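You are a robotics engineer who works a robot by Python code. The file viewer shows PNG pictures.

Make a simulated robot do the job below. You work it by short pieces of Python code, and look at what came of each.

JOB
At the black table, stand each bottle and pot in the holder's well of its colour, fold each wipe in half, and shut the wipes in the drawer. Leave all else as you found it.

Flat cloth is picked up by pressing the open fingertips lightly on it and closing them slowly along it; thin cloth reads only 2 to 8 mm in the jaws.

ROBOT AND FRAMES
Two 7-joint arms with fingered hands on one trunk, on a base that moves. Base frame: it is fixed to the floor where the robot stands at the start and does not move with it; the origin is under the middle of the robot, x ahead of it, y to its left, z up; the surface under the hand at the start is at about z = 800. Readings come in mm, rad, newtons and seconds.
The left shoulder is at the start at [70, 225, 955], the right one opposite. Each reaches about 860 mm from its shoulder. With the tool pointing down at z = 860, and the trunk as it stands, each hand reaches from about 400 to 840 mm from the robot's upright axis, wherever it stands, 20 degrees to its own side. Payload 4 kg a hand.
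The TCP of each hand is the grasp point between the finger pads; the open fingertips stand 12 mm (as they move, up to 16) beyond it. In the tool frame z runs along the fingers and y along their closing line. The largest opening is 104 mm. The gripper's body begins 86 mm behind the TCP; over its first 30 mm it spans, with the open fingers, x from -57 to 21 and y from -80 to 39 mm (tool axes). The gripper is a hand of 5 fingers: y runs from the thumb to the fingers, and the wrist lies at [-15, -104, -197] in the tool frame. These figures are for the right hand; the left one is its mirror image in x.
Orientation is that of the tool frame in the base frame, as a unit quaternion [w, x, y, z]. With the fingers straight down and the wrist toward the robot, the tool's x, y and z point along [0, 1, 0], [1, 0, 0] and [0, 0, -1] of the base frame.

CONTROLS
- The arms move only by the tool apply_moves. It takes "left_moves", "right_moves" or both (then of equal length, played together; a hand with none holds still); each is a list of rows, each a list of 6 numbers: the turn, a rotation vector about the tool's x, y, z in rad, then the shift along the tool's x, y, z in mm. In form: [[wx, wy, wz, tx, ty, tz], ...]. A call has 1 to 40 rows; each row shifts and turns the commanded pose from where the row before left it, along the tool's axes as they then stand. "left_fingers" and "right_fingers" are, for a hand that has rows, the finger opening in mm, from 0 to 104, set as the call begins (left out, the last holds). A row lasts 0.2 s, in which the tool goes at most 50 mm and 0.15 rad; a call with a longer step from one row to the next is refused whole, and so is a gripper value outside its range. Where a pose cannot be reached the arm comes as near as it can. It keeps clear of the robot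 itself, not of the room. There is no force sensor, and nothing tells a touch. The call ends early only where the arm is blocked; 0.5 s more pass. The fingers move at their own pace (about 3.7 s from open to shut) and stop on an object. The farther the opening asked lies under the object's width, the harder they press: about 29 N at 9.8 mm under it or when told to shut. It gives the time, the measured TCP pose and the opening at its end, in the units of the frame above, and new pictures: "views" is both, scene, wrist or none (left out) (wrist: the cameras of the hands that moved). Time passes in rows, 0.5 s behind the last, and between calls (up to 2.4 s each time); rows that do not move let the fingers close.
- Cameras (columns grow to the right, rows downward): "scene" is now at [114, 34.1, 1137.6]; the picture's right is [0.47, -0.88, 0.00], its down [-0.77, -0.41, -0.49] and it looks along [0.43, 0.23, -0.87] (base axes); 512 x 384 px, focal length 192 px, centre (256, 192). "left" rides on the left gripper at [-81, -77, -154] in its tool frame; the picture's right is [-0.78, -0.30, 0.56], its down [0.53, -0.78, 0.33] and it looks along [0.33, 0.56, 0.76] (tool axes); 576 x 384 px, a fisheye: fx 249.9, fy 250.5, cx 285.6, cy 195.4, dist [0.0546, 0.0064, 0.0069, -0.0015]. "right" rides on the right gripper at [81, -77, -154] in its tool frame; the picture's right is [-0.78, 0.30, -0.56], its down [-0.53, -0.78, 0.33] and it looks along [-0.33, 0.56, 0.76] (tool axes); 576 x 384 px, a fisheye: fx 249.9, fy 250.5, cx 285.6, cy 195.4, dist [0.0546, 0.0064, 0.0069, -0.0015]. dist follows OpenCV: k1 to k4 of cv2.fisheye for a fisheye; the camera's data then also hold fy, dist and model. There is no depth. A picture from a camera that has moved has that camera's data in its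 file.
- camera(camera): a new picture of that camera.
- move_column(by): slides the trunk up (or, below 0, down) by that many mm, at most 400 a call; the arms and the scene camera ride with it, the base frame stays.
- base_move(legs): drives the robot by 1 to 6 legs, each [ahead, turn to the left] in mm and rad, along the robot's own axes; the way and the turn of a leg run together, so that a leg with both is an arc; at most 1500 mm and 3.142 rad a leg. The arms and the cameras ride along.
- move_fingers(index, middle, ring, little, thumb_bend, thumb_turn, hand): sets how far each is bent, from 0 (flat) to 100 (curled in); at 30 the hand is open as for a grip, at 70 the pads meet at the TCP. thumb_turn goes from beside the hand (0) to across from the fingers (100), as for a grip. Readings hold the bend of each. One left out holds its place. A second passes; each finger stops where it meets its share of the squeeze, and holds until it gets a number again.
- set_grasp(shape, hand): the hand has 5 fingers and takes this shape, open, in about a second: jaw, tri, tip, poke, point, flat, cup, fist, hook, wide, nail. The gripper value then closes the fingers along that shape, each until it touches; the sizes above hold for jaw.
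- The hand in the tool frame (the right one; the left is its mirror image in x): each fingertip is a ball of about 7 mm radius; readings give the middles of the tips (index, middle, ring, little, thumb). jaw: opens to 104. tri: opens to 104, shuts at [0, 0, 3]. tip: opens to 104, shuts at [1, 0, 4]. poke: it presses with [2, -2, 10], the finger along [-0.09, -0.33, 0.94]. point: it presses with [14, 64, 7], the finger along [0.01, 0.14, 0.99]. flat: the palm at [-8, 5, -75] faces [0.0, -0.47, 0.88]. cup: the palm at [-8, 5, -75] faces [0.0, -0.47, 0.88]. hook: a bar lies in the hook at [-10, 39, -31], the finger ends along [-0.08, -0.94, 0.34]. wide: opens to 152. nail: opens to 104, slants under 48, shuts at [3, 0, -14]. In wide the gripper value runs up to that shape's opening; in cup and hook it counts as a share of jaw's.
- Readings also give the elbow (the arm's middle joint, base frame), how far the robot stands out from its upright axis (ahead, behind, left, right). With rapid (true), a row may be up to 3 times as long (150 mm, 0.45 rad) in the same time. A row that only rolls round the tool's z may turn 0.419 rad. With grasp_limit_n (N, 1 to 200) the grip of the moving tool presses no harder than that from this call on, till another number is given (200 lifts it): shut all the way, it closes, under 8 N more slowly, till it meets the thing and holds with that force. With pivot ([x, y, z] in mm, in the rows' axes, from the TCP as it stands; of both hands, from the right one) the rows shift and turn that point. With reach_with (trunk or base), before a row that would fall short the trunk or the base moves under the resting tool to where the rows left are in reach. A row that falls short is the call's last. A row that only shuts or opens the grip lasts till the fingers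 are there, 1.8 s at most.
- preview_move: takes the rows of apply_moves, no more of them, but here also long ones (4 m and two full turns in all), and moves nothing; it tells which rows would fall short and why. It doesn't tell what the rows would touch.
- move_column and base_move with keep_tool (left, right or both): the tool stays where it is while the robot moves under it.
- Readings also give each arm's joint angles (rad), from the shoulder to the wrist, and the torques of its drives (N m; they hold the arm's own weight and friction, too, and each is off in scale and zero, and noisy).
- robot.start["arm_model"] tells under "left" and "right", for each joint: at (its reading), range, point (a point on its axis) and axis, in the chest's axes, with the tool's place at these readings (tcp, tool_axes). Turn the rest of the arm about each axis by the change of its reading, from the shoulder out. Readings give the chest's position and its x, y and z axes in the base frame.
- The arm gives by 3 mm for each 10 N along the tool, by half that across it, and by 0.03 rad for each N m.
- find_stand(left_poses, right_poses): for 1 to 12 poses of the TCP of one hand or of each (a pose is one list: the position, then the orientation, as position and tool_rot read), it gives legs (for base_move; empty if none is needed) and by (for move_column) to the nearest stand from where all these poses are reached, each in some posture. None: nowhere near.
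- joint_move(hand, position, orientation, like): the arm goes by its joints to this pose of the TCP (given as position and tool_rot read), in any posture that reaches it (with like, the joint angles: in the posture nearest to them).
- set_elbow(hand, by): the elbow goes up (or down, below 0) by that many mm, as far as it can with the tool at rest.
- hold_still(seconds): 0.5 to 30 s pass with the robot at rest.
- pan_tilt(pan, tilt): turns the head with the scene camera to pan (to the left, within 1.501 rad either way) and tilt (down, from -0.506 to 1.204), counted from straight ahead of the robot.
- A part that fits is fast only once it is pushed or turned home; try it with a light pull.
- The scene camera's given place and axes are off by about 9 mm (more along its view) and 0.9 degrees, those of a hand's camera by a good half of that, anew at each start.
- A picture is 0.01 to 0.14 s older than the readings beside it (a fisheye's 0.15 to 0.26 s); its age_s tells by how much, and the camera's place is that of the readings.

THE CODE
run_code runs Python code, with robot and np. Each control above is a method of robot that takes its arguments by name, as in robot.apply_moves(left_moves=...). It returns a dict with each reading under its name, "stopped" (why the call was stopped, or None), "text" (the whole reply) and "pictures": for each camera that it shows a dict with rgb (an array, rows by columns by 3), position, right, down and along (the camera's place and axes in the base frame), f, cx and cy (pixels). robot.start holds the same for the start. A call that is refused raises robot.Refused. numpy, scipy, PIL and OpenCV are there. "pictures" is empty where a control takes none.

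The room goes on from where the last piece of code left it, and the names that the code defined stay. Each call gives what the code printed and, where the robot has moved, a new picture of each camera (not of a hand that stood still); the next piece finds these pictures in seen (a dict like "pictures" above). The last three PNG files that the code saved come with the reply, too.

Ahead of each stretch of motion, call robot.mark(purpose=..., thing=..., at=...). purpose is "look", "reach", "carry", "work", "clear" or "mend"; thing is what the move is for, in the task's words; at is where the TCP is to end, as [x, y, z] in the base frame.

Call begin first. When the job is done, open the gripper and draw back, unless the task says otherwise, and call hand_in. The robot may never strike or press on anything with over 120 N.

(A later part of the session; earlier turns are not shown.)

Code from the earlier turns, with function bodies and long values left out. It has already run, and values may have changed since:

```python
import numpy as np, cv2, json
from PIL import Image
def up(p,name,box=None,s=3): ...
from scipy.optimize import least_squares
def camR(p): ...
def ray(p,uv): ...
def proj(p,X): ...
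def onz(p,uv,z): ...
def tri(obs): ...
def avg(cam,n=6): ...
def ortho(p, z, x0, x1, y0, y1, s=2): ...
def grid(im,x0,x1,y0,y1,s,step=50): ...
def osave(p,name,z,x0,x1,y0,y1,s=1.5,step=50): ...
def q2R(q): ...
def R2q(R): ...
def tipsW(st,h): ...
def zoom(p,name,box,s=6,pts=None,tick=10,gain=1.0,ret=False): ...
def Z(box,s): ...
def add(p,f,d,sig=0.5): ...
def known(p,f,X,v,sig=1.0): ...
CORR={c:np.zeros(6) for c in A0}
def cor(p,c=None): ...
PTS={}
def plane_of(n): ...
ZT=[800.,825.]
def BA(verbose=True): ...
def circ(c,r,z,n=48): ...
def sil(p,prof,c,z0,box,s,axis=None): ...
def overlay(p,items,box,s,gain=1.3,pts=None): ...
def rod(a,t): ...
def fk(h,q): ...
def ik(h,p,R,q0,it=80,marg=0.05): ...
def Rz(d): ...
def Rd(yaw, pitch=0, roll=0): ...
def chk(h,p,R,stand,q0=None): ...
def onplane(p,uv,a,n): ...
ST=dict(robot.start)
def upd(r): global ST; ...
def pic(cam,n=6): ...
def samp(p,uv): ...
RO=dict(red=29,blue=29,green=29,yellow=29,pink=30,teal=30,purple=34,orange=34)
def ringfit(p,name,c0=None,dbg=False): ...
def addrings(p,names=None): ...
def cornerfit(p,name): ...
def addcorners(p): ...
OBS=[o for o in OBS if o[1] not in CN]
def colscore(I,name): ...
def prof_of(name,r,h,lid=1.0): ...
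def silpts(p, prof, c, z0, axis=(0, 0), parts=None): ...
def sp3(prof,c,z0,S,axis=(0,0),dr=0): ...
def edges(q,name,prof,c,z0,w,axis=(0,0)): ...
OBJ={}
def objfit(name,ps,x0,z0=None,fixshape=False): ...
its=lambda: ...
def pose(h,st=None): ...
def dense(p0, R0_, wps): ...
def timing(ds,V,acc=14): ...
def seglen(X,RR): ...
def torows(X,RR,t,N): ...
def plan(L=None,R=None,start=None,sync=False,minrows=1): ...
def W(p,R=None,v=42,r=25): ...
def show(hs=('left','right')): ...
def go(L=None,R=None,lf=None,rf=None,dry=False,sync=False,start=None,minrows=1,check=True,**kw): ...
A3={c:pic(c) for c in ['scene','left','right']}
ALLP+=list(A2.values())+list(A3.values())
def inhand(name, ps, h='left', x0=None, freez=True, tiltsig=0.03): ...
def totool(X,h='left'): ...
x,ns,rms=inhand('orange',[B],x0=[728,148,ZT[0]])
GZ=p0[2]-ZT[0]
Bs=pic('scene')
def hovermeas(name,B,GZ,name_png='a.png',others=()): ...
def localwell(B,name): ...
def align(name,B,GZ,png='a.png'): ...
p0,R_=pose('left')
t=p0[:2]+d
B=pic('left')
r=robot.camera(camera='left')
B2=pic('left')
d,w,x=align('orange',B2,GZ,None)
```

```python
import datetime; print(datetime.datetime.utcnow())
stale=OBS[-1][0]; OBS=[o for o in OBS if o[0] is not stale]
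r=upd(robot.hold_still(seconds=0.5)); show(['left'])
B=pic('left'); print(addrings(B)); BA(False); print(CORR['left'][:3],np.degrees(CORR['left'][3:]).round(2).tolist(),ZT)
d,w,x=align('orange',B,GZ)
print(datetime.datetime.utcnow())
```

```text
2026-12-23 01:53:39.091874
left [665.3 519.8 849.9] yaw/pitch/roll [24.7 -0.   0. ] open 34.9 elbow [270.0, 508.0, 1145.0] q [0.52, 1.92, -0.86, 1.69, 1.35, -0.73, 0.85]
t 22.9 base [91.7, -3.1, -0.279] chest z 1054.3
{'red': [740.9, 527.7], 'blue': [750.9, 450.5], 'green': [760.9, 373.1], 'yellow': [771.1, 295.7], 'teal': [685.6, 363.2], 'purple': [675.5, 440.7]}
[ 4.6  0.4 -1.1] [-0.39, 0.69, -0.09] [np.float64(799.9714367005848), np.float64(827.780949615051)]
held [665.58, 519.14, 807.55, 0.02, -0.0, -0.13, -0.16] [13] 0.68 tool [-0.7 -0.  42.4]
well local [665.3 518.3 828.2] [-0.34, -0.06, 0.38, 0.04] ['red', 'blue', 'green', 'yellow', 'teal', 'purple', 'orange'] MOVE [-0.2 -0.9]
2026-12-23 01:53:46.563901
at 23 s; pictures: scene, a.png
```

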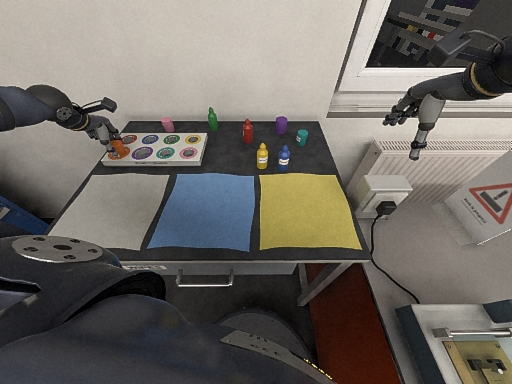

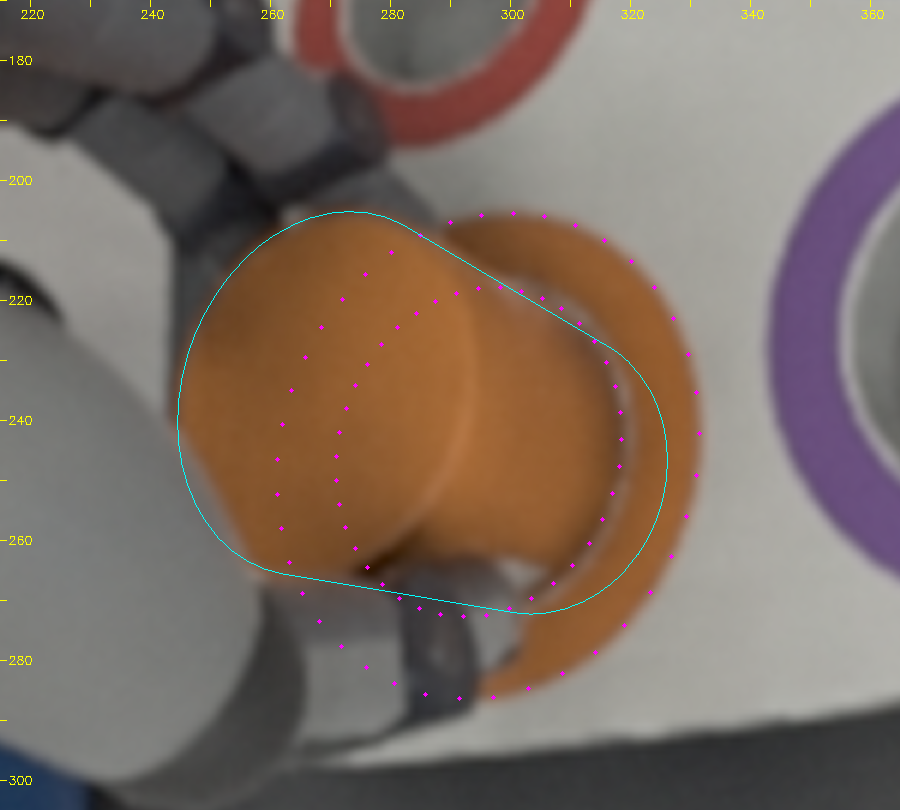

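```python
def pix2tool(p,uv,st_pose,xplane):
    q=cor(p); P,Rm=st_pose; o=(q['position']-P)@Rm; d=ray(q,uv)@Rm
    return o+d*(xplane-o[0])/d[0]
ps=pose('left')
print('opening 35',[pix2tool(B,uv,ps,-9).round() for uv in [(274,189),(253,170),(205,156)]], 'thumb',[pix2tool(B,uv,ps,-5).round() for uv in [(288,280),(258,283),(230,300),(187,240)]])
print('opening 66',[pix2tool(B,uv,ps,-9).round() for uv in [(274,194),(268,178),(250,164),(205,156)]])
print('opening 104',[pix2tool(B,uv,ps,-7).round() for uv in [(266,178),(262,172),(247,166),(205,156)]])
# window sill corner from several views: lies on the wall
s3=cor(A3['scene']); 
zoom(A3['right'],'a.png',(220,60,330,140),8,[proj(cor(A3['right']),[1015,-210,812])]); zoom(A3['scene'],'b.png',(300,90,360,140),12,[proj(s3,[1015,-210,812])])
zoom(B,'c.png',(0,0,576,384),2.5,gain=1.3,tick=20)
```

```text
opening 35 [array([-9., 47.,  7.]), array([ -9.,  56., -18.]), array([ -9.,  39., -72.])] thumb [array([ -5., -35., -12.]), array([ -5., -39., -44.]), array([ -5., -49., -69.]), array([ -5., -23., -88.])]
opening 66 [array([-9., 40.,  4.]), array([-9., 58.,  3.]), array([ -9.,  61., -20.]), array([ -9.,  39., -72.])]
opening 104 [array([-7., 59.,  3.]), array([-7., 65., -1.]), array([ -7.,  60., -22.]), array([ -7.,  42., -70.])]
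at 23 s; pictures: a.png, b.png, c.png
```

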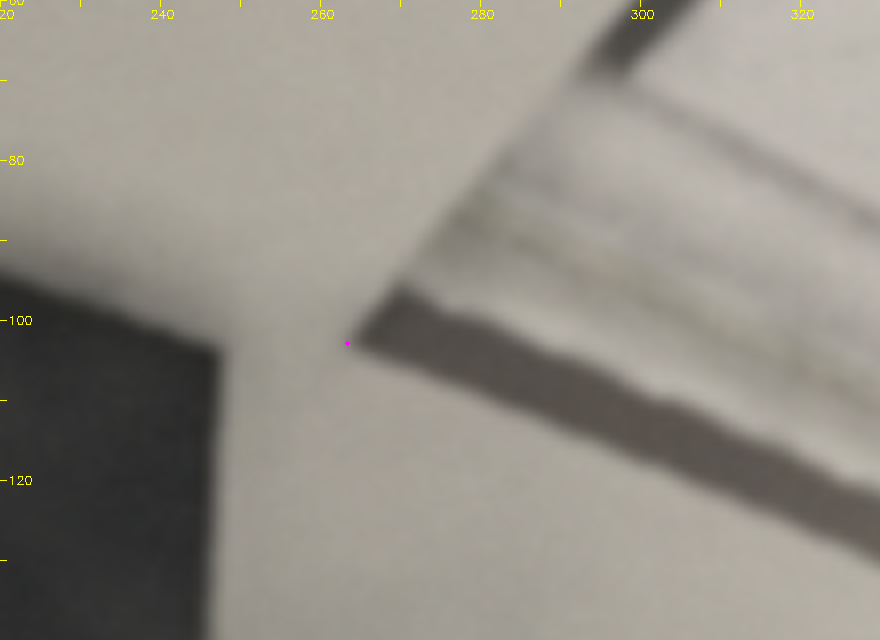

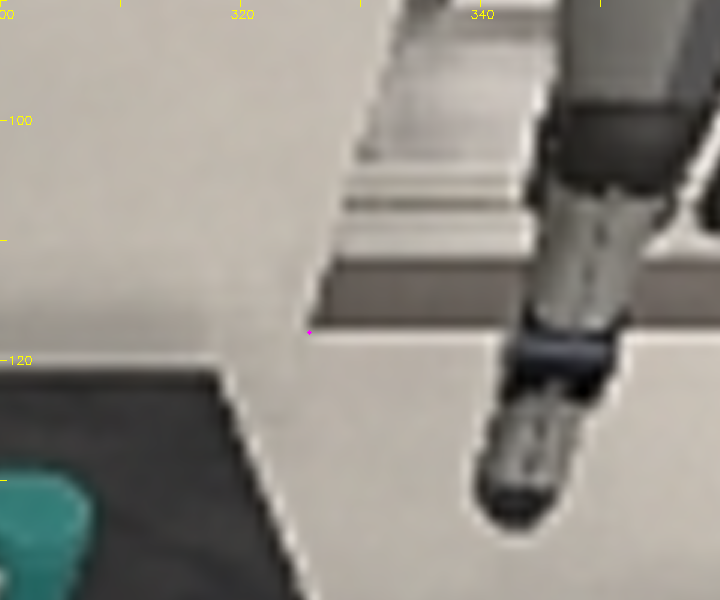

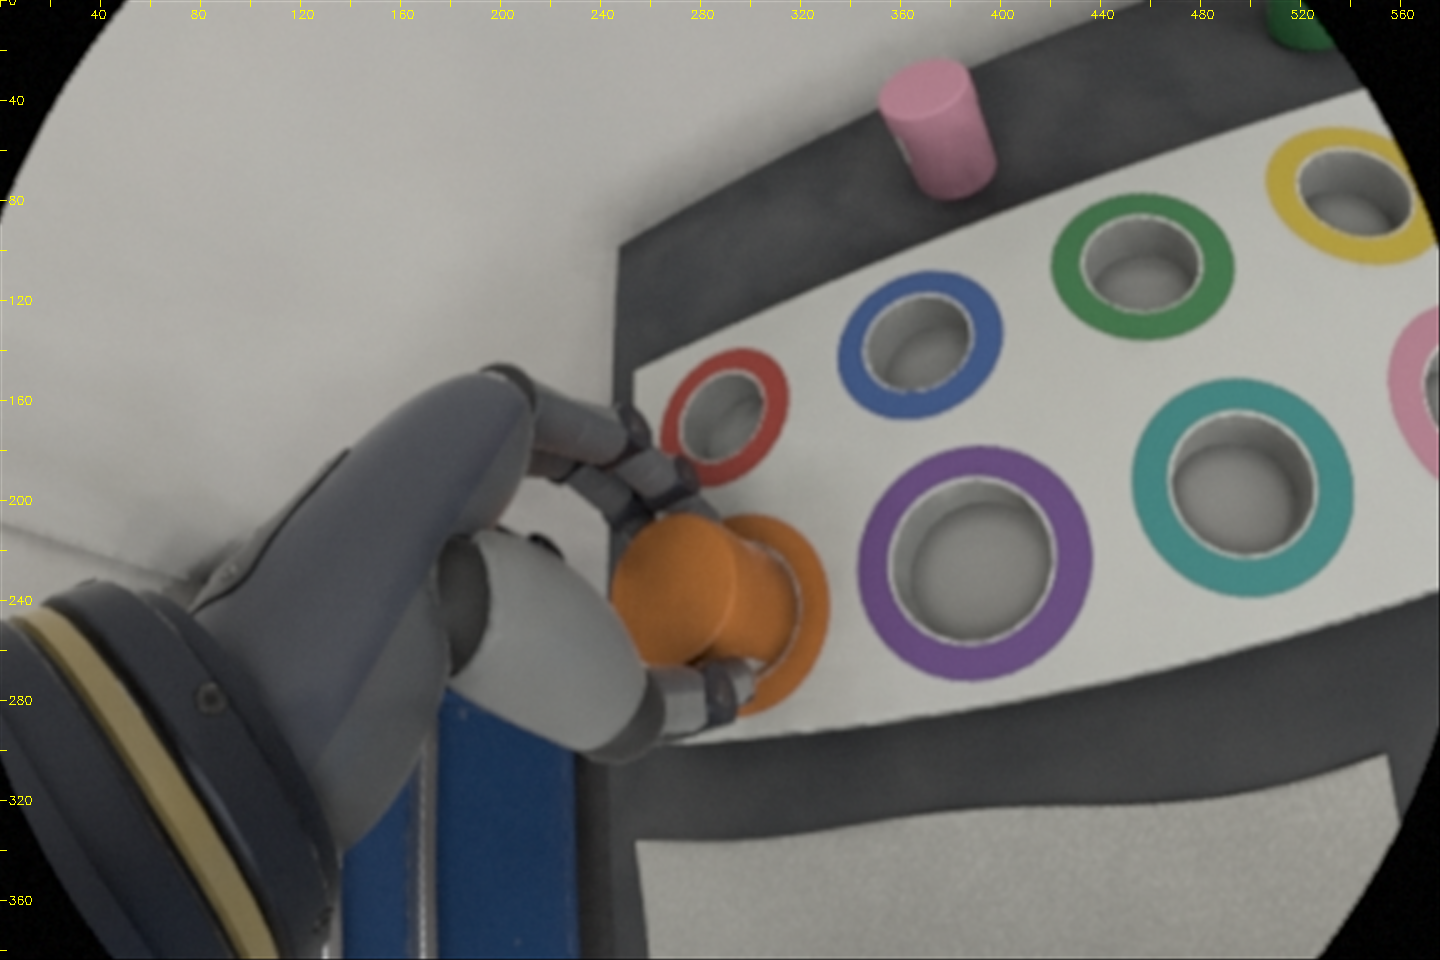

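```python
def go(L=None,R=None,lf=None,rf=None,dry=False,sync=False,start=None,minrows=1,check=True,settle=0,pre=0,**kw):
    pl=plan(L,R,start,sync,minrows); args={h+'_moves':[[0.]*6]*pre+pl[h][0]+[[0.]*6]*settle for h in pl}
    N=len(next(iter(args.values())))
    if N>40: raise Exception('too many rows %d'%N)
    if dry or check:
        t=robot.preview_move(**args)['text']
        if dry or not t.startswith('every row is in reach'):
            print(N,'rows;',t)
            if not dry: raise Exception('not in reach')
            return pl
    if lf is not None: args['left_fingers']=lf
    if rf is not None: args['right_fingers']=rf
    r=upd(robot.apply_moves(**args,**kw)); show(list(pl)); return r
def grip(h,val,lim=None):
    kw={h+'_moves':[[0.]*6],h+'_fingers':val}
    if lim: kw['grasp_limit_n']=lim
    r=upd(robot.apply_moves(**kw)); print(h,'open',ST[h+'_opening'],ST[h+'_bend'],ST[h+'_fingertips'],'t',ST['time_s']); return r
ALLP.append(B)
for n in OBJ:
    if n!='orange': OBJ[n]=objfit(n,ALLP,OBJ[n])[0]
print(OBJ['pink'],objfit('pink',[B],OBJ['pink'],fixshape=True))
p0,R_=pose('left')
robot.mark(purpose='clear',thing='orange pot',at=[p0[0],p0[1],895])
grip('left',58)
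c=OBJ['pink'][:2]
robot.mark(purpose='reach',thing='pink pot',at=[c[0],c[1],837])
go(L=[W([p0[0],p0[1],900],R_,v=25,r=20),W([c[0]-1,c[1],900],Rd(18),r=25),W([c[0]-0.5,c[1],837],Rd(18),v=20)],settle=1)
B=pic('left'); Bs=pic('scene'); print(objfit('pink',[B],OBJ['pink'],fixshape=True))
Image.fromarray(overlay(cor(B),its(),(200,150,380,310),6,pts=proj(cor(B),tipsW(ST,'left')))).save('a.png')
zoom(Bs,'b.png',(90,100,330,190),5,None,tick=20,gain=1.2)
```

```text
[854.1 427.9  17.7  48.5] (array([854.8, 427.5,  17.7,  48.5]), [40], np.float64(0.31943799248472926))
left open 58.3 [48.0, 48.0, 96.0, 97.0, 47.0, 99.0] [[-9.2, 35.7, 3.5], [8.8, 36.0, 3.9], [24.8, -6.8, -57.1], [35.7, -8.5, -63.6], [-1.1, -37.7, 3.4]] t 24.4
left [853.6 428.2 836.9] yaw/pitch/roll [18.  -0.2 -0.1] open 58.0 elbow [449.0, 410.0, 958.0] q [0.93, 0.99, -0.44, 1.05, 0.74, -1.25, 0.37]
t 27.3 base [91.7, -3.1, -0.279] chest z 1055.1
(array([853.8, 428.5,  17.8,  48.5]), [40], np.float64(0.21383749288811102))
at 27 s; pictures: scene, left, a.png, b.png
```

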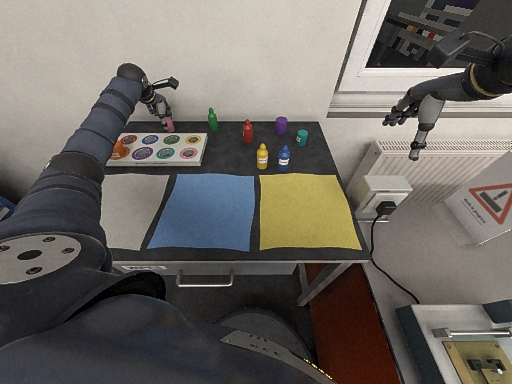

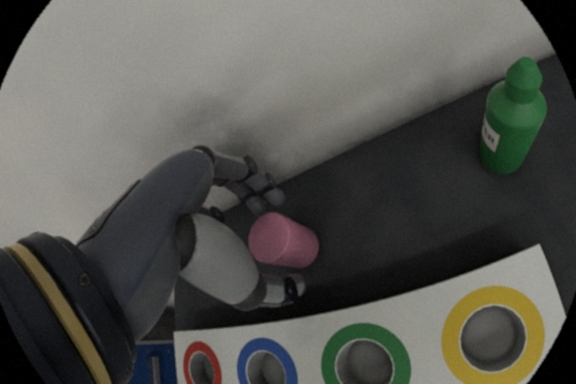

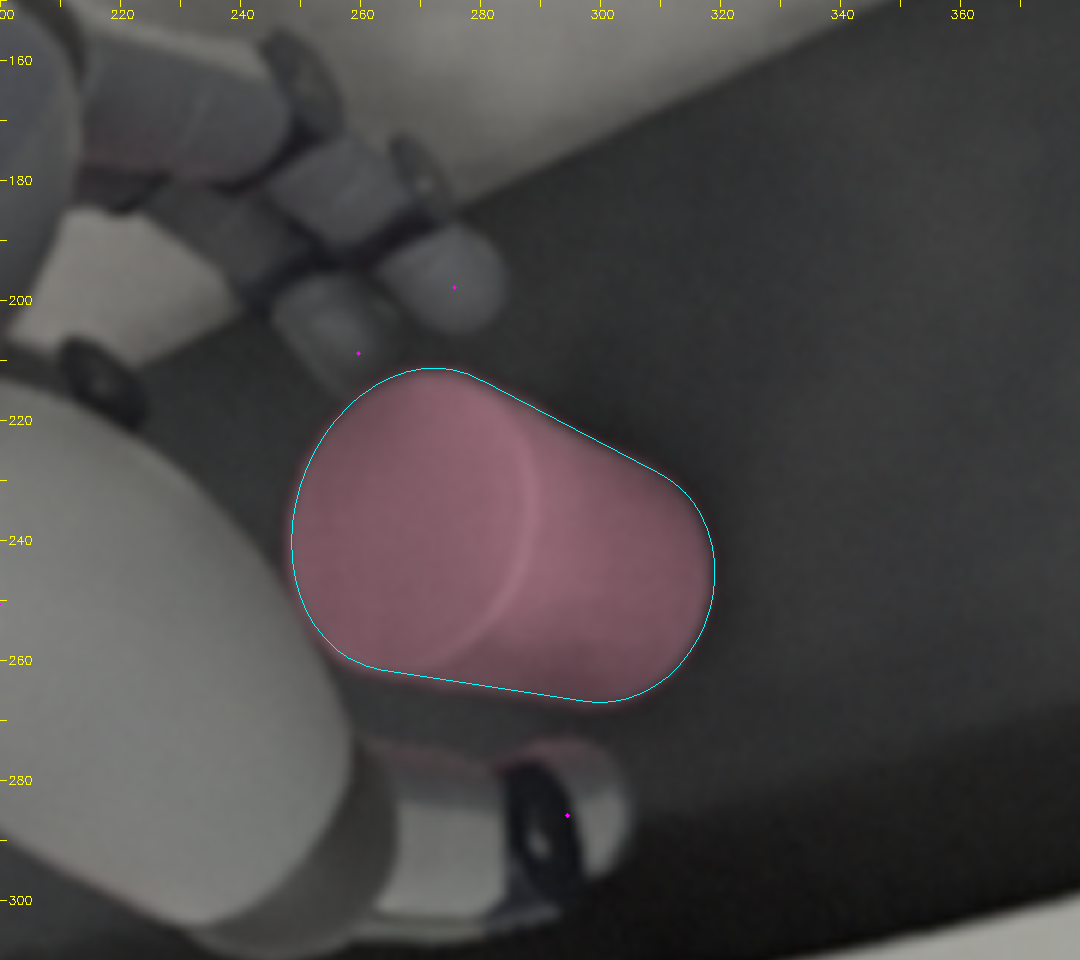

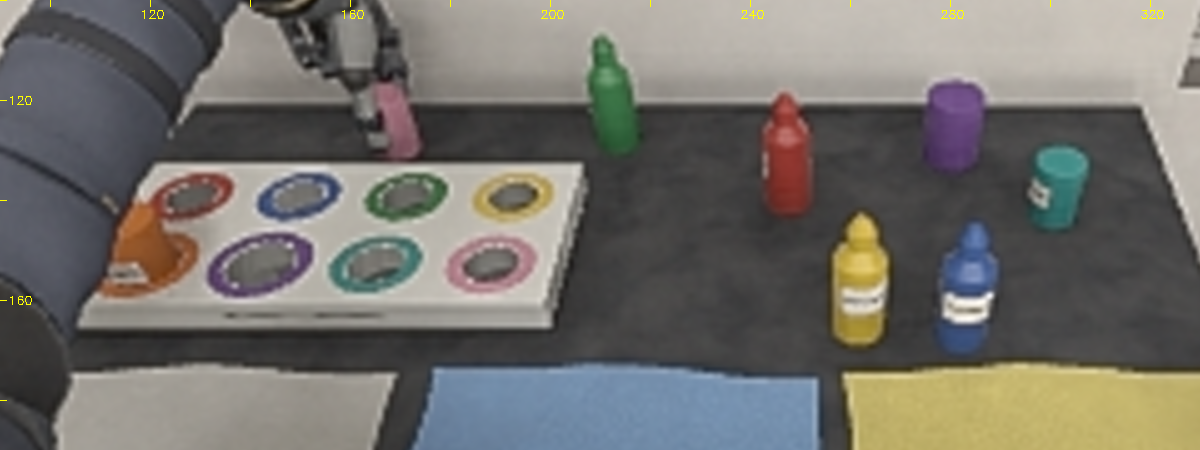

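```python
print(addrings(B))
grip('left',0,12)
assert 22<ST['left_opening']<38
p0,R_=pose('left'); GZ=p0[2]-ZT[0]; w=PTS['Wpink']
robot.mark(purpose='carry',thing='pink pot',at=[w[0],w[1],807.5+GZ])
go(L=[W([p0[0],p0[1],893],R_,v=28,r=18),W([w[0],w[1],893],Rd(15),r=18),W([w[0],w[1],828+GZ+7],Rd(15),v=18)],settle=1)
print(ST['left_fingertips'])
B=pic('left'); d,w,x=align('pink',B,GZ)
```

```text
{'red': [741.0, 528.2], 'green': [760.8, 373.8], 'yellow': [770.8, 296.4]}
left open 28.4 [60.0, 60.0, 98.0, 99.0, 57.0, 100.0] [[-8.9, 18.8, 4.8], [8.8, 19.9, 4.3], [24.4, -6.7, -60.2], [36.8, -7.9, -65.1], [-0.2, -23.4, 2.4]] t 29.2
left [695.9 285.6 870.8] yaw/pitch/roll [15.2  0.   0.3] open 27.4 elbow [375.0, 474.0, 973.0] q [0.56, 1.26, -0.34, 2.0, 0.86, -1.56, 0.99]
t 31.8 base [91.7, -3.1, -0.279] chest z 1054.7
[[-8.9, 18.8, 4.8], [8.8, 19.9, 4.3], [24.6, -3.8, -65.9], [36.7, -5.3, -69.6], [-0.2, -23.4, 2.4]]
held [695.8, 286.72, 833.87, 0.01, -0.02, 0.17, -0.46] [23] 0.65 tool [ 0.9  0.2 36.9]
well local [695.6 286.6 827.8] [-0.12, 0.22, 0.09, 0.02] ['yellow', 'pink', 'purple'] MOVE [-0.2 -0.2]
at 32 s; pictures: scene, left, a.png
```

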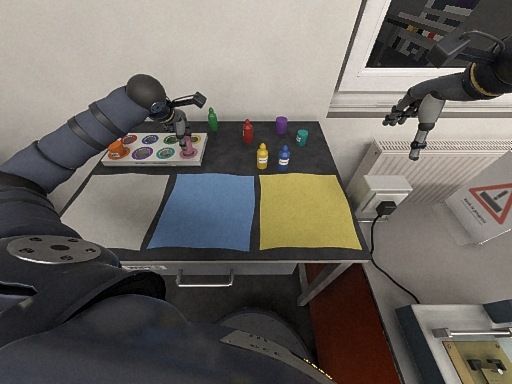

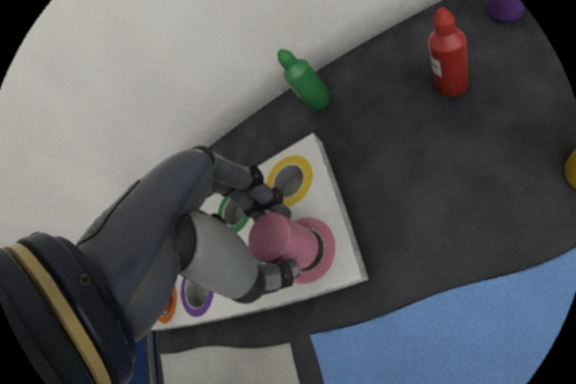

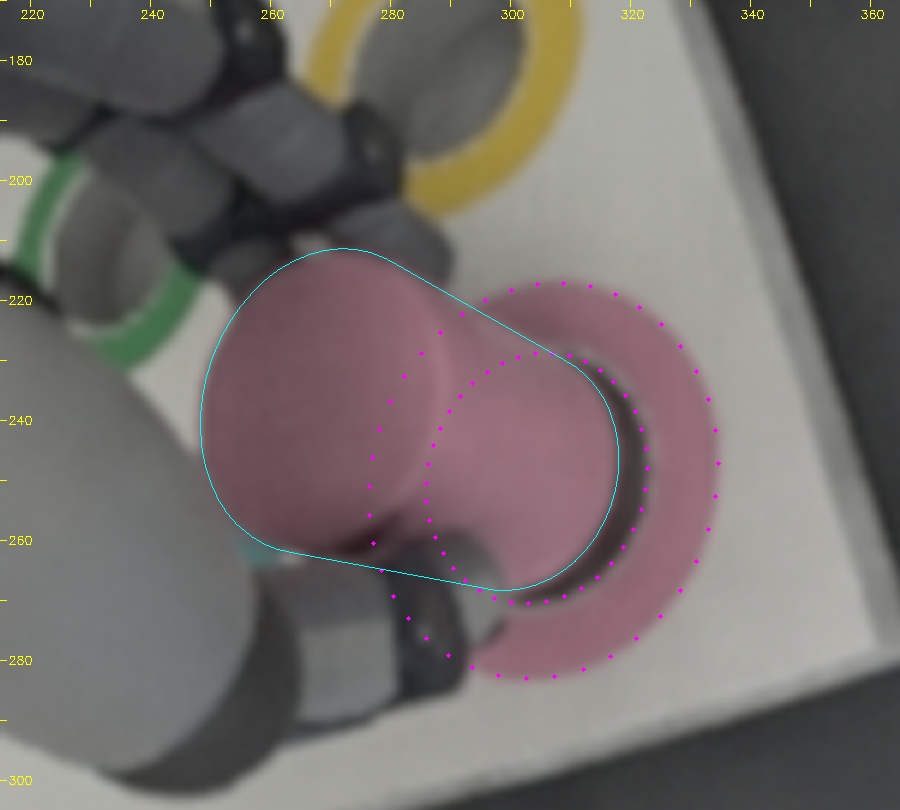

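```python
def insert(name,d,GZ,Bh):
    p0,R_=pose('left'); t=p0[:2]+d; zt=807.7+GZ
    wp=[W([t[0],t[1],zt],R_,v=8)]
    if np.linalg.norm(d)>0.8: wp=[W([t[0],t[1],p0[2]-3],R_,v=6,r=2)]+wp
    go(L=wp,settle=1)
    B=pic('left'); p1,R1=pose('left')
    # has the thing shifted in the hand? compare its upper part in both pictures
    q=cor(B); hh=OBJ[name][3]; b=p1+R1@[0,0,GZ]; u=proj(q,b+[0,0,hh]).round().astype(int); k=26
    a0=colscore(Bh['rgb'][u[1]-k:u[1]+k,u[0]-k-4:u[0]+10],name); a1=colscore(B['rgb'][u[1]-k:u[1]+k,u[0]-k-4:u[0]+10],name)
    a0=(a0>0.4*np.percentile(a0,80)); a1=(a1>0.4*np.percentile(a1,80))
    print('z err %.1f'%(p1[2]-zt),'mask change',int((a0^a1).sum()),'of',int(a0.sum()),ST['left_fingertips'])
    w,s,F=localwell(B,name); print('holder',np.round(s,2).tolist(),F)
    Image.fromarray(np.hstack([zoom(x_,None,(215,160,365,305),4.5,gain=1.4,ret=True) for x_ in (Bh,B)])).save('a.png')
    return B
B=insert('pink',d,GZ,B)
```

```text
left [695.9 285.6 844.8] yaw/pitch/roll [15.1  0.1  0.2] open 27.4 elbow [369.0, 476.0, 969.0] q [0.49, 1.26, -0.35, 2.0, 0.82, -1.49, 1.02]
t 33.0 base [91.7, -3.1, -0.279] chest z 1054.7
z err 0.2 mask change 32 of 1185 [[-8.9, 18.8, 4.8], [8.8, 19.9, 4.3], [24.6, -3.8, -65.9], [36.7, -5.3, -69.6], [-0.2, -23.4, 2.4]]
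holder [0.08, -0.02, 0.01, -0.0] ['yellow']
at 33 s; pictures: scene, left, a.png
```

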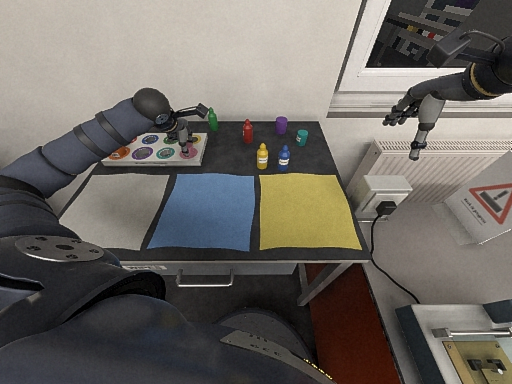

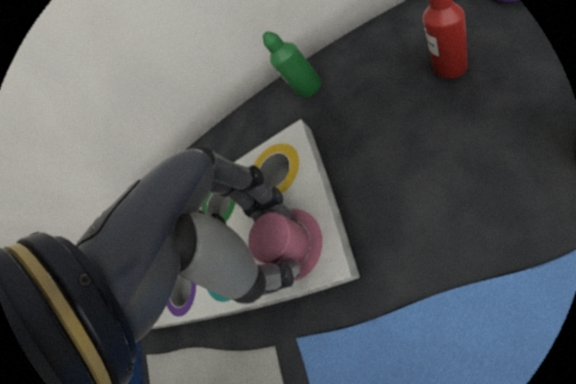

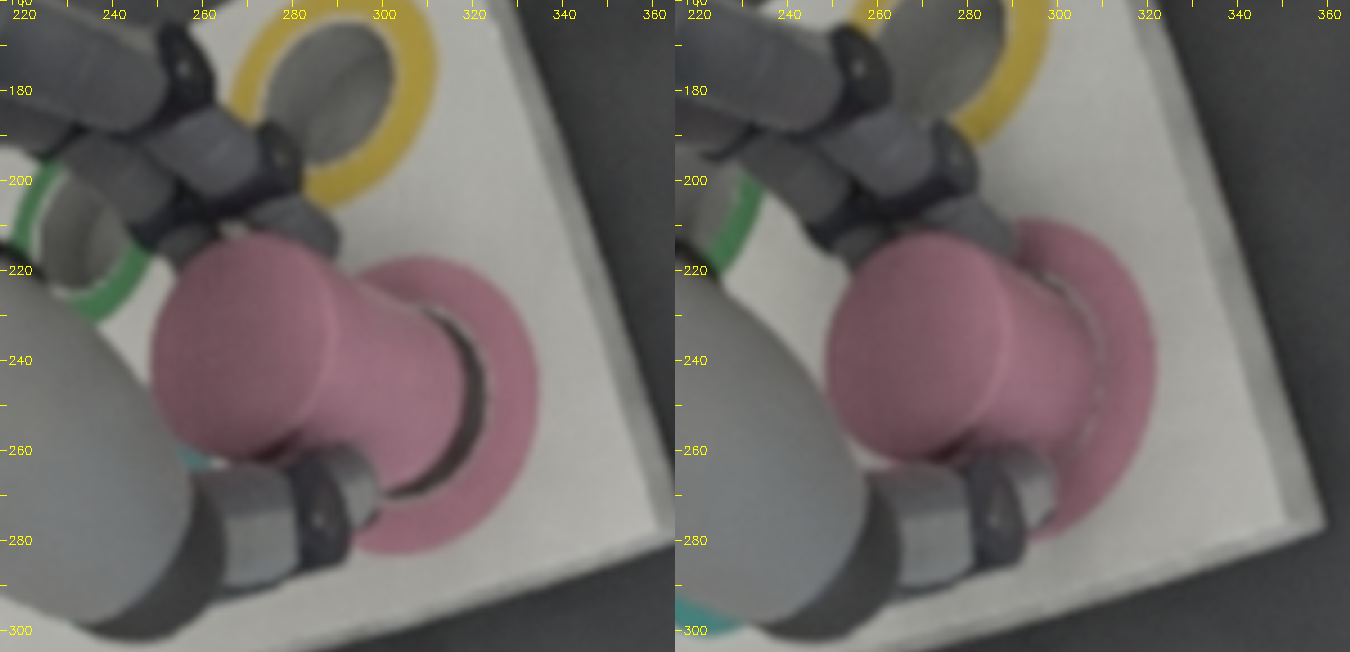

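```python
def nextpick(prev,name,kind,yaw,zg,zt,op_rel=54,op=56,via=None):
    p0,R_=pose('left')
    robot.mark(purpose='clear',thing=prev,at=[p0[0],p0[1],zt])
    grip('left',op_rel)
    c=OBJ[name][:2]
    robot.mark(purpose='reach',thing=name+' '+kind,at=[c[0],c[1],zg])
    go(L=[W([p0[0],p0[1],zt],R_,v=30,r=35)]+(via or [])+[W([c[0],c[1],zt],Rd(yaw),r=35),W([c[0],c[1],zg],Rd(yaw),v=24)],settle=1,lf=op if op!=op_rel else None)
    B=pic('left'); x,ns,rms=objfit(name,[B],OBJ[name],fixshape=True); print(OBJ[name],x,ns,rms,'tool',totool([x[0],x[1],ZT[0]]))
    Image.fromarray(overlay(cor(B),[(prof_of(name,x[2],x[3]),x[:2],ZT[0])],(200,150,380,310),5,pts=proj(cor(B),tipsW(ST,'left')))).save('a.png')
    return B
B=nextpick('pink pot','teal','pot',-22,837,928,56,56)
```

```text
left open 55.6 [49.0, 48.0, 96.0, 97.0, 49.0, 100.0] [[-8.7, 34.8, 3.4], [9.4, 34.8, 4.5], [25.0, -6.7, -56.8], [37.3, -7.5, -63.6], [0.6, -35.5, 3.2]] t 34.7
left [836.2 -98.9 837.5] yaw/pitch/roll [-21.8   0.1  -0.1] open 55.6 elbow [532.0, 166.0, 954.0] q [1.21, 0.22, -0.85, 1.02, 0.63, -1.29, 0.45]
t 38.7 base [91.7, -3.1, -0.279] chest z 1055.1
[835.9 -98.5  17.2  48.8] [834.1 -98.2  17.2  48.8] [36] 0.3991159462394304 tool [-0.1 -2.3 37.5]
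at 39 s; pictures: scene, left, a.png
```

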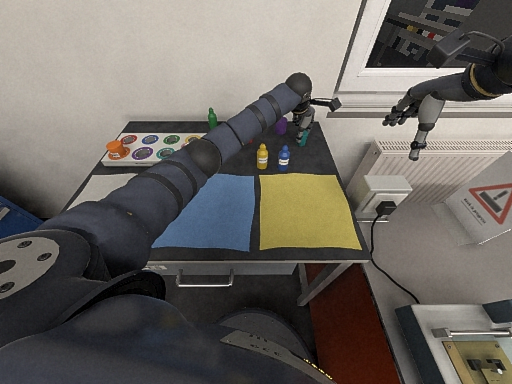

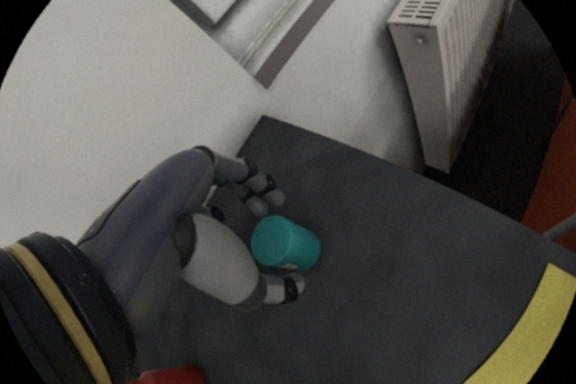

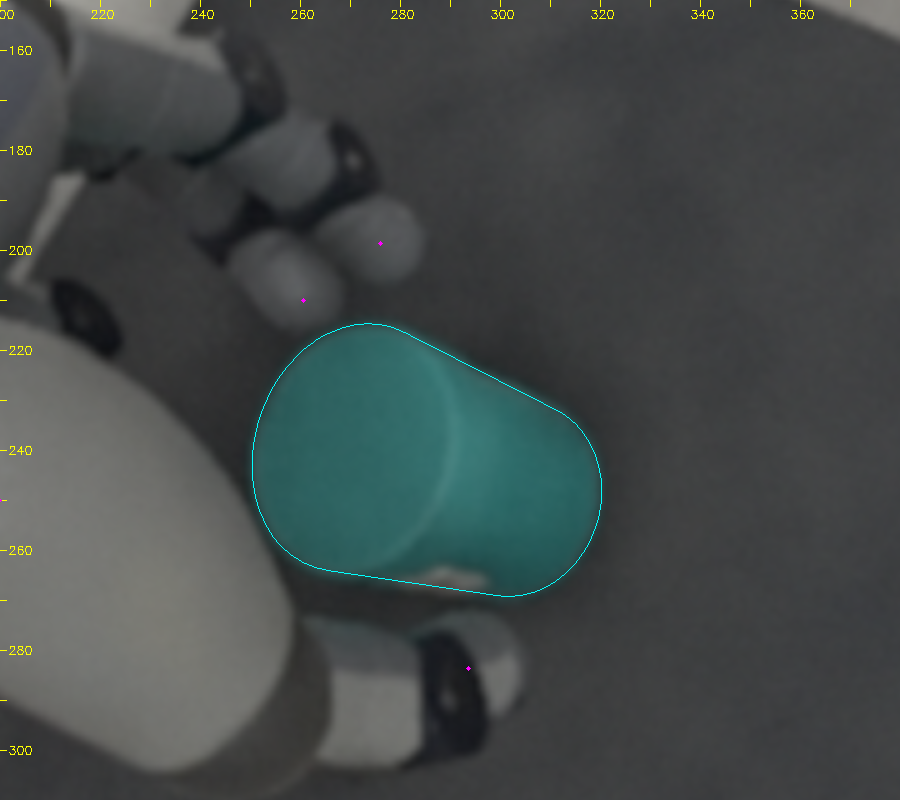

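```python
def carry(name,kind,yaw,zt,lo=20,hi=42,via=None):
    grip('left',0,12)
    assert lo<ST['left_opening']<hi
    p0,R_=pose('left'); GZ=p0[2]-ZT[0]; w=PTS['W'+name]
    robot.mark(purpose='carry',thing=name+' '+kind,at=[w[0],w[1],807.7+GZ])
    go(L=[W([p0[0],p0[1],zt],R_,v=32,r=35)]+(via or [])+[W([w[0],w[1],zt],Rd(yaw),r=30),W([w[0],w[1],828+GZ+7],Rd(yaw),v=22)],settle=1)
    print(ST['left_fingertips'])
    B=pic('left'); d,w,x=align(name,B,GZ)
    return B,d,GZ
B,d,GZ=carry('teal','pot',15,950)
```

```text
left open 29.7 [61.0, 60.0, 96.0, 97.0, 56.0, 100.0] [[-8.8, 18.6, 3.9], [8.4, 19.2, 3.7], [24.4, -6.5, -57.4], [36.4, -8.0, -62.7], [-0.2, -25.2, 2.8]] t 40.2
left [686.7 364.8 872.3] yaw/pitch/roll [14.5 -0.1  0.3] open 28.1 elbow [315.0, 508.0, 1090.0] q [0.36, 1.69, -0.4, 1.93, 1.13, -1.1, 0.99]
t 44.8 base [91.7, -3.1, -0.279] chest z 1054.1
[[-8.1, 18.0, 3.6], [9.3, 20.0, 3.6], [25.6, -4.4, -66.4], [37.0, -5.1, -70.7], [1.2, -25.0, 3.1]]
held [685.39, 366.21, 834.67, 0.02, 0.0, -0.14, -0.13] [26] 0.74 tool [ 1.5 -0.8 37.6]
well local [685.3 363.7 828.4] [-0.21, 0.25, 0.63, 0.01] ['green', 'yellow', 'pink', 'teal'] MOVE [-0.1 -2.5]
at 45 s; pictures: scene, left, a.png
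```

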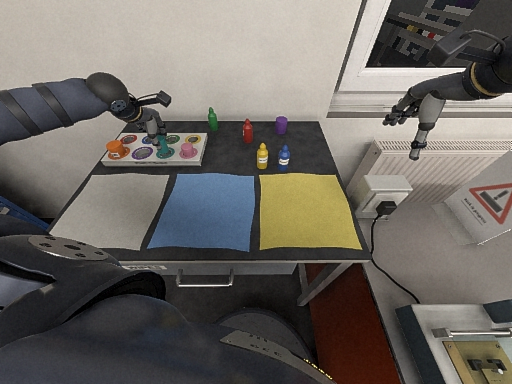

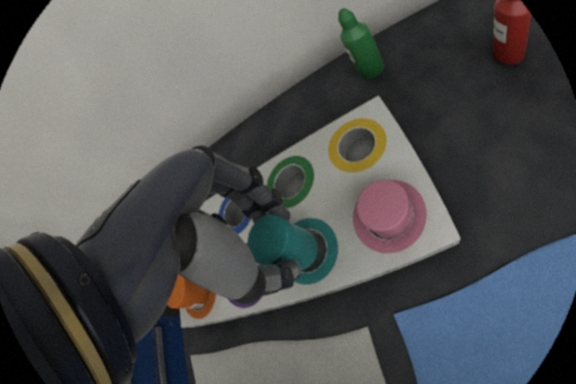

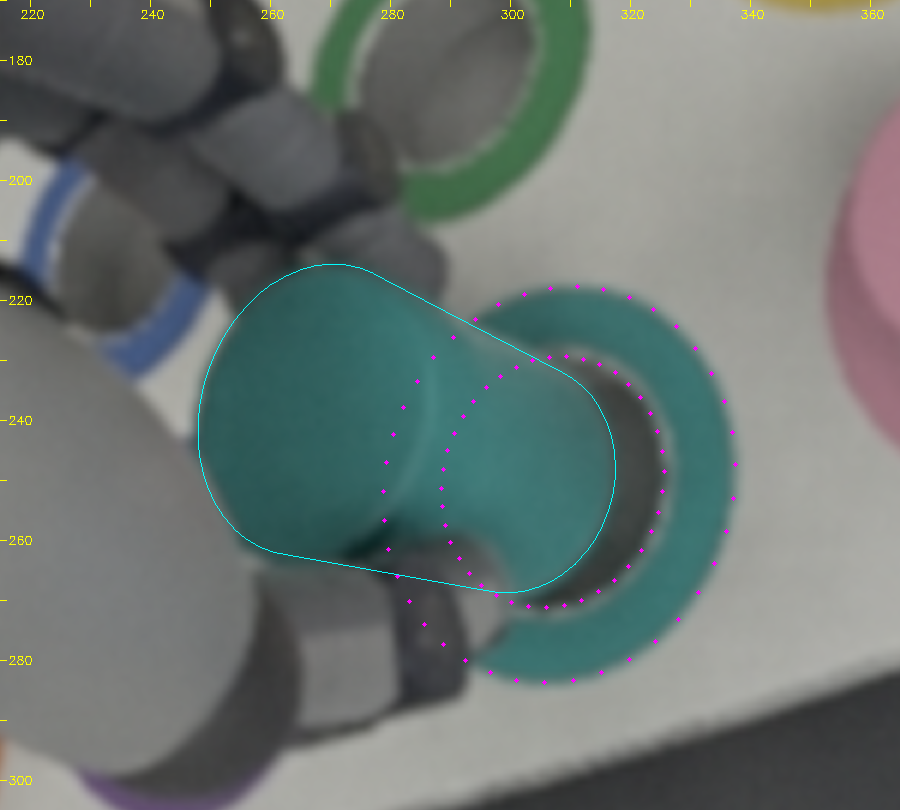

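```python
B=insert('teal',d*0.9,GZ,B)
```

```text
left [687.1 362.3 845.5] yaw/pitch/roll [14.5 -0.1  0.3] open 28.1 elbow [318.0, 508.0, 1082.0] q [0.34, 1.67, -0.44, 1.94, 1.07, -1.06, 1.04]
t 46.1 base [91.7, -3.1, -0.279] chest z 1054.1
z err 0.2 mask change 35 of 1229 [[-8.1, 18.0, 3.6], [9.3, 20.0, 3.6], [25.6, -4.4, -66.4], [37.0, -5.1, -70.7], [1.2, -25.0, 3.1]]
holder [-0.06, 0.01, -0.09, -0.01] ['green', 'yellow', 'pink']
at 46 s; pictures: scene, left, a.png
```

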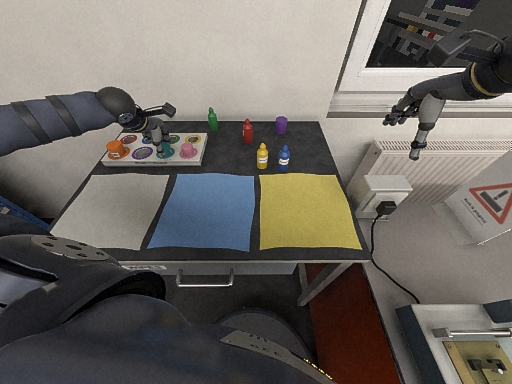

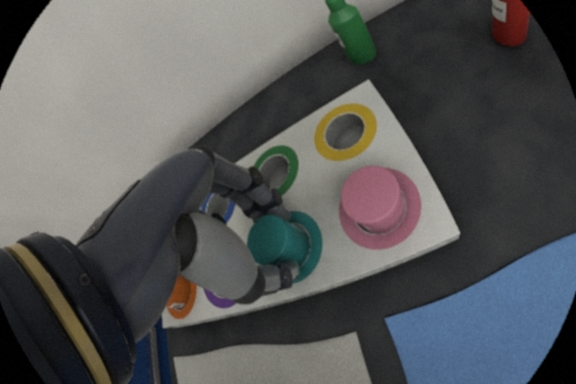

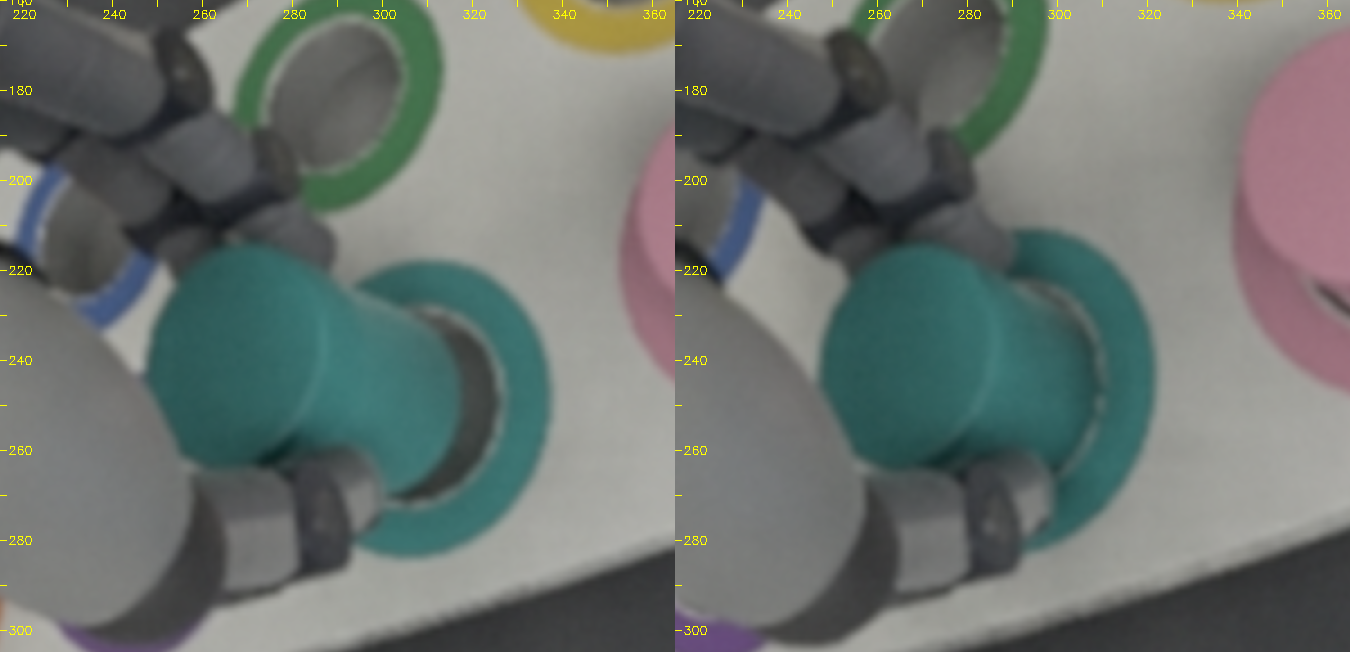

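```python
OBJ['purple'][0]-=1.0
B=nextpick('teal pot','purple','pot',-15,841,928,54,63)
```

```text
left open 53.6 [49.0, 49.0, 95.0, 97.0, 49.0, 100.0] [[-8.2, 33.7, 3.9], [9.1, 34.2, 5.0], [25.4, -7.4, -55.7], [36.4, -8.4, -61.6], [-0.5, -35.6, 2.6]] t 47.8
left [906.1 -17.9 843.8] yaw/pitch/roll [-14.7   0.4  -0. ] open 63.4 elbow [540.0, 169.0, 980.0] q [1.3, 0.24, -0.74, 0.72, 0.61, -1.18, 0.3]
t 51.8 base [91.7, -3.1, -0.279] chest z 1054.0
[904.1 -18.6  21.3  52.9] [903.3 -18.5  21.4  53. ] [40] 0.3031050519380312 tool [-1.3 -2.9 43.8]
at 52 s; pictures: scene, left, a.png
```

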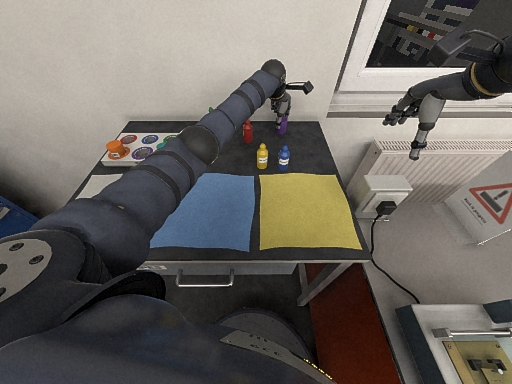

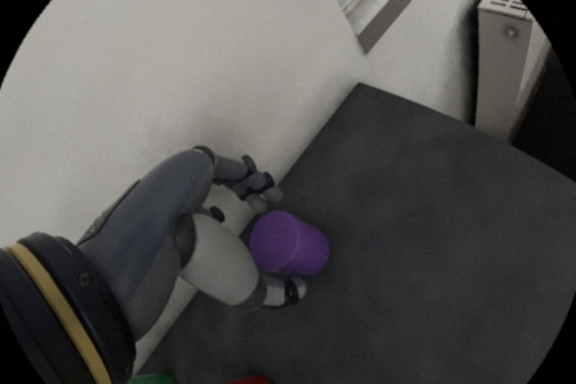

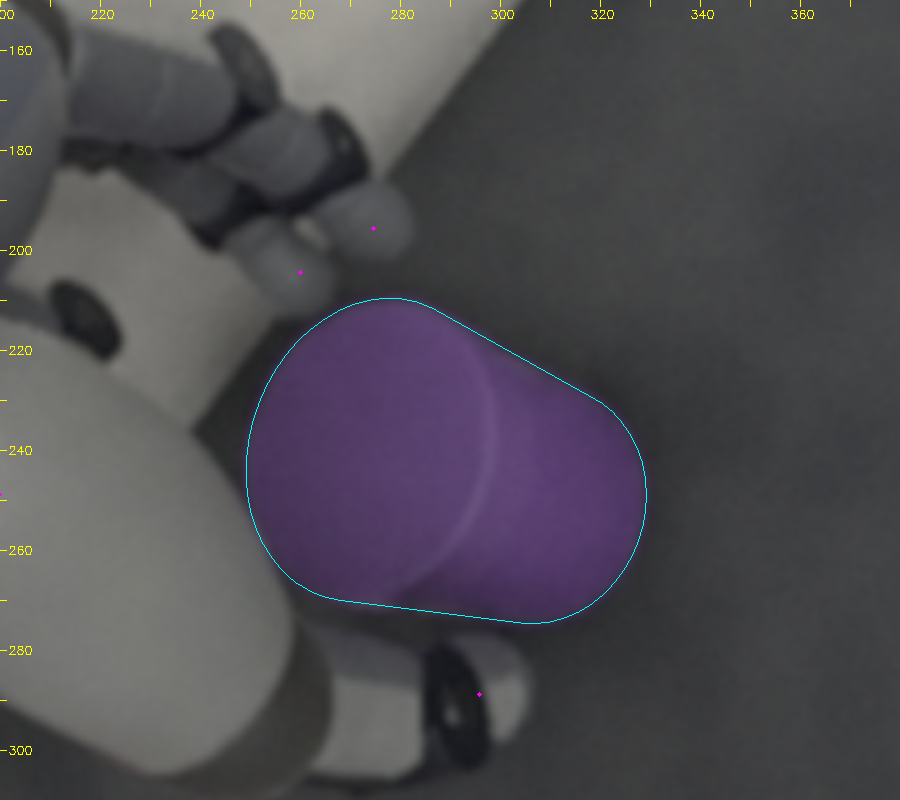

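```python
def carry(name,kind,yaw,zt,lo=20,hi=42,via=None,adj=None):
    if adj is None: grip('left',0,12)
    else:
        upd(robot.apply_moves(left_moves=[[0,0,0]+list(adj)]+[[0]*6]*4,left_fingers=0,grasp_limit_n=12)); show(['left']); print(ST['left_fingertips'])
    assert lo<ST['left_opening']<hi
    p0,R_=pose('left'); GZ=p0[2]-ZT[0]; w=PTS['W'+name]
    robot.mark(purpose='carry',thing=name+' '+kind,at=[w[0],w[1],807.7+GZ])
    go(L=[W([p0[0],p0[1],zt],R_,v=32,r=35)]+(via or [])+[W([w[0],w[1],zt],Rd(yaw),r=30),W([w[0],w[1],828+GZ+7],Rd(yaw),v=22)],settle=1)
    print(ST['left_fingertips'])
    B=pic('left'); d,w,x=align(name,B,GZ)
    return B,d,GZ
B,d,GZ=carry('purple','pot',20,952,adj=[-1.2,-2.5,2.0])
```

```text
left [903.2 -18.4 841.7] yaw/pitch/roll [-14.5   0.3  -0.1] open 38.0 elbow [539.0, 172.0, 976.0] q [1.28, 0.24, -0.74, 0.74, 0.61, -1.19, 0.32]
t 53.3 base [91.7, -3.1, -0.279] chest z 1054.0
[[-8.3, 23.1, 3.7], [9.0, 24.2, 4.0], [24.9, -6.6, -55.3], [36.4, -8.2, -61.6], [0.9, -30.9, 3.1]]
left [676.4 442.3 875.6] yaw/pitch/roll [19.8 -0.1  0.1] open 36.2 elbow [282.0, 509.0, 1134.0] q [0.51, 1.86, -0.68, 1.83, 1.26, -0.91, 0.93]
t 58.3 base [91.6, -3.1, -0.279] chest z 1055.2
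[[-7.9, 23.0, 3.3], [9.0, 24.2, 4.0], [25.3, -5.0, -65.5], [37.0, -4.7, -70.7], [0.4, -29.2, 2.5]]
held [675.5, 441.2, 833.87, 0.03, 0.04, -0.41, 0.27] [24] 0.99 tool [-0.8 -1.2 41.7]
well local [675.2 440.7 828.5] [-0.27, -0.17, 0.75, -0.0] ['blue', 'green', 'yellow', 'teal', 'purple'] MOVE [-0.3 -0.5]
at 58 s; pictures: scene, left, a.png
```

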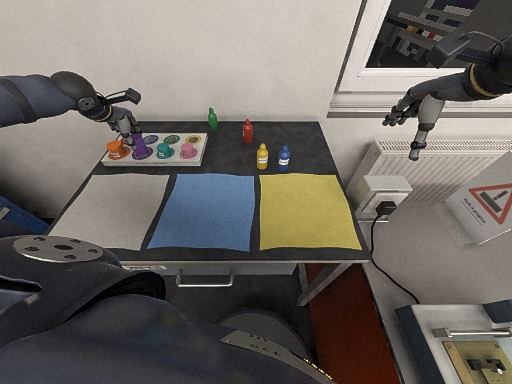

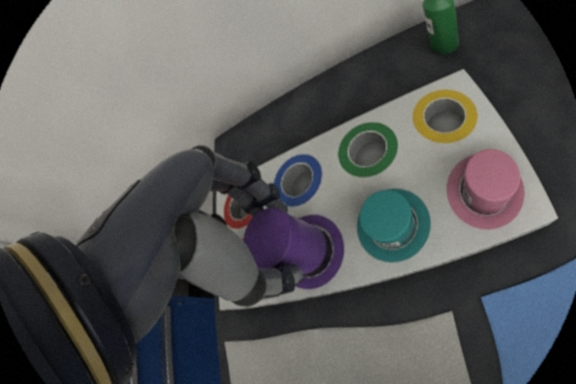

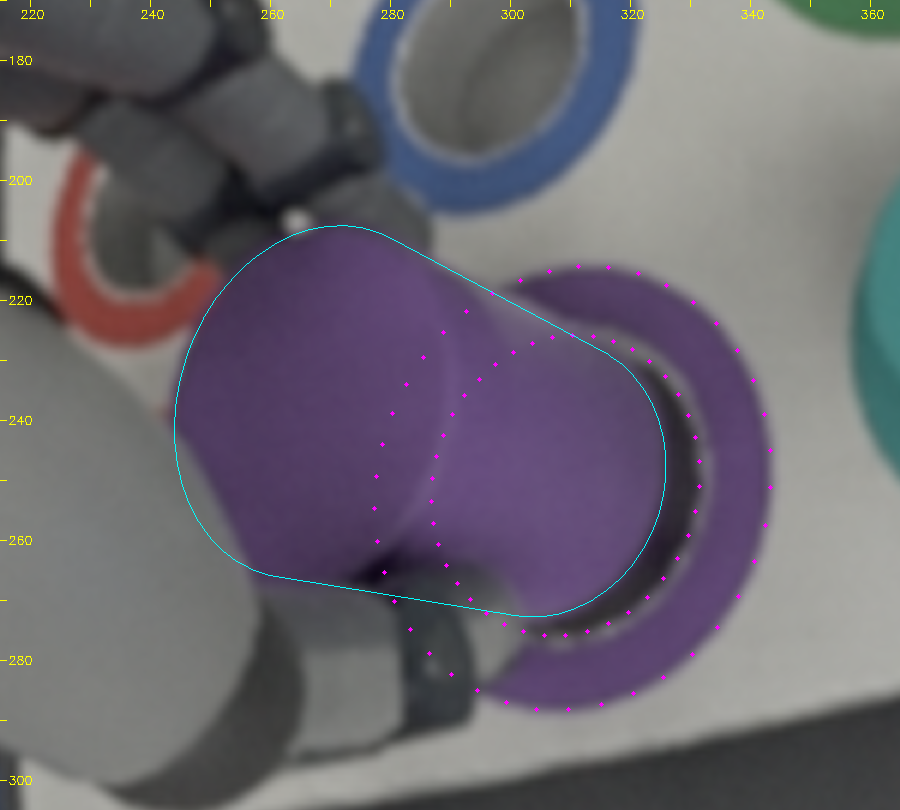

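```python
Bs=pic('scene'); p,Rm=pose('left'); b=p+Rm@[0,0,GZ]
for ps_ in ([B],[B,Bs]):
    x,ns,rms=inhand('purple',ps_,x0=b,freez=True,tiltsig=0.1); print(np.round(x,3).tolist(),ns,rms)
Image.fromarray(overlay(cor(Bs),[(prof_of('purple',OBJ['purple'][2]+x[5],OBJ['purple'][3]+x[6]),x[:2],x[2],x[3:5])],(100,110,200,170),12)).save('a.png')
Image.fromarray(overlay(cor(B),[(prof_of('purple',OBJ['purple'][2]+x[5],OBJ['purple'][3]+x[6]),x[:2],x[2],x[3:5])],(225,190,345,295),8,gain=1.6)).save('b.png')
```

```text
[675.551, 441.332, 833.664, 0.039, 0.062, -0.342, -0.626] [24] 0.9258297082042661
[675.331, 440.825, 834.306, 0.031, 0.043, -0.563, 0.622] [24, 17] 0.8578850547322823
at 58 s; pictures: a.png, b.png
```

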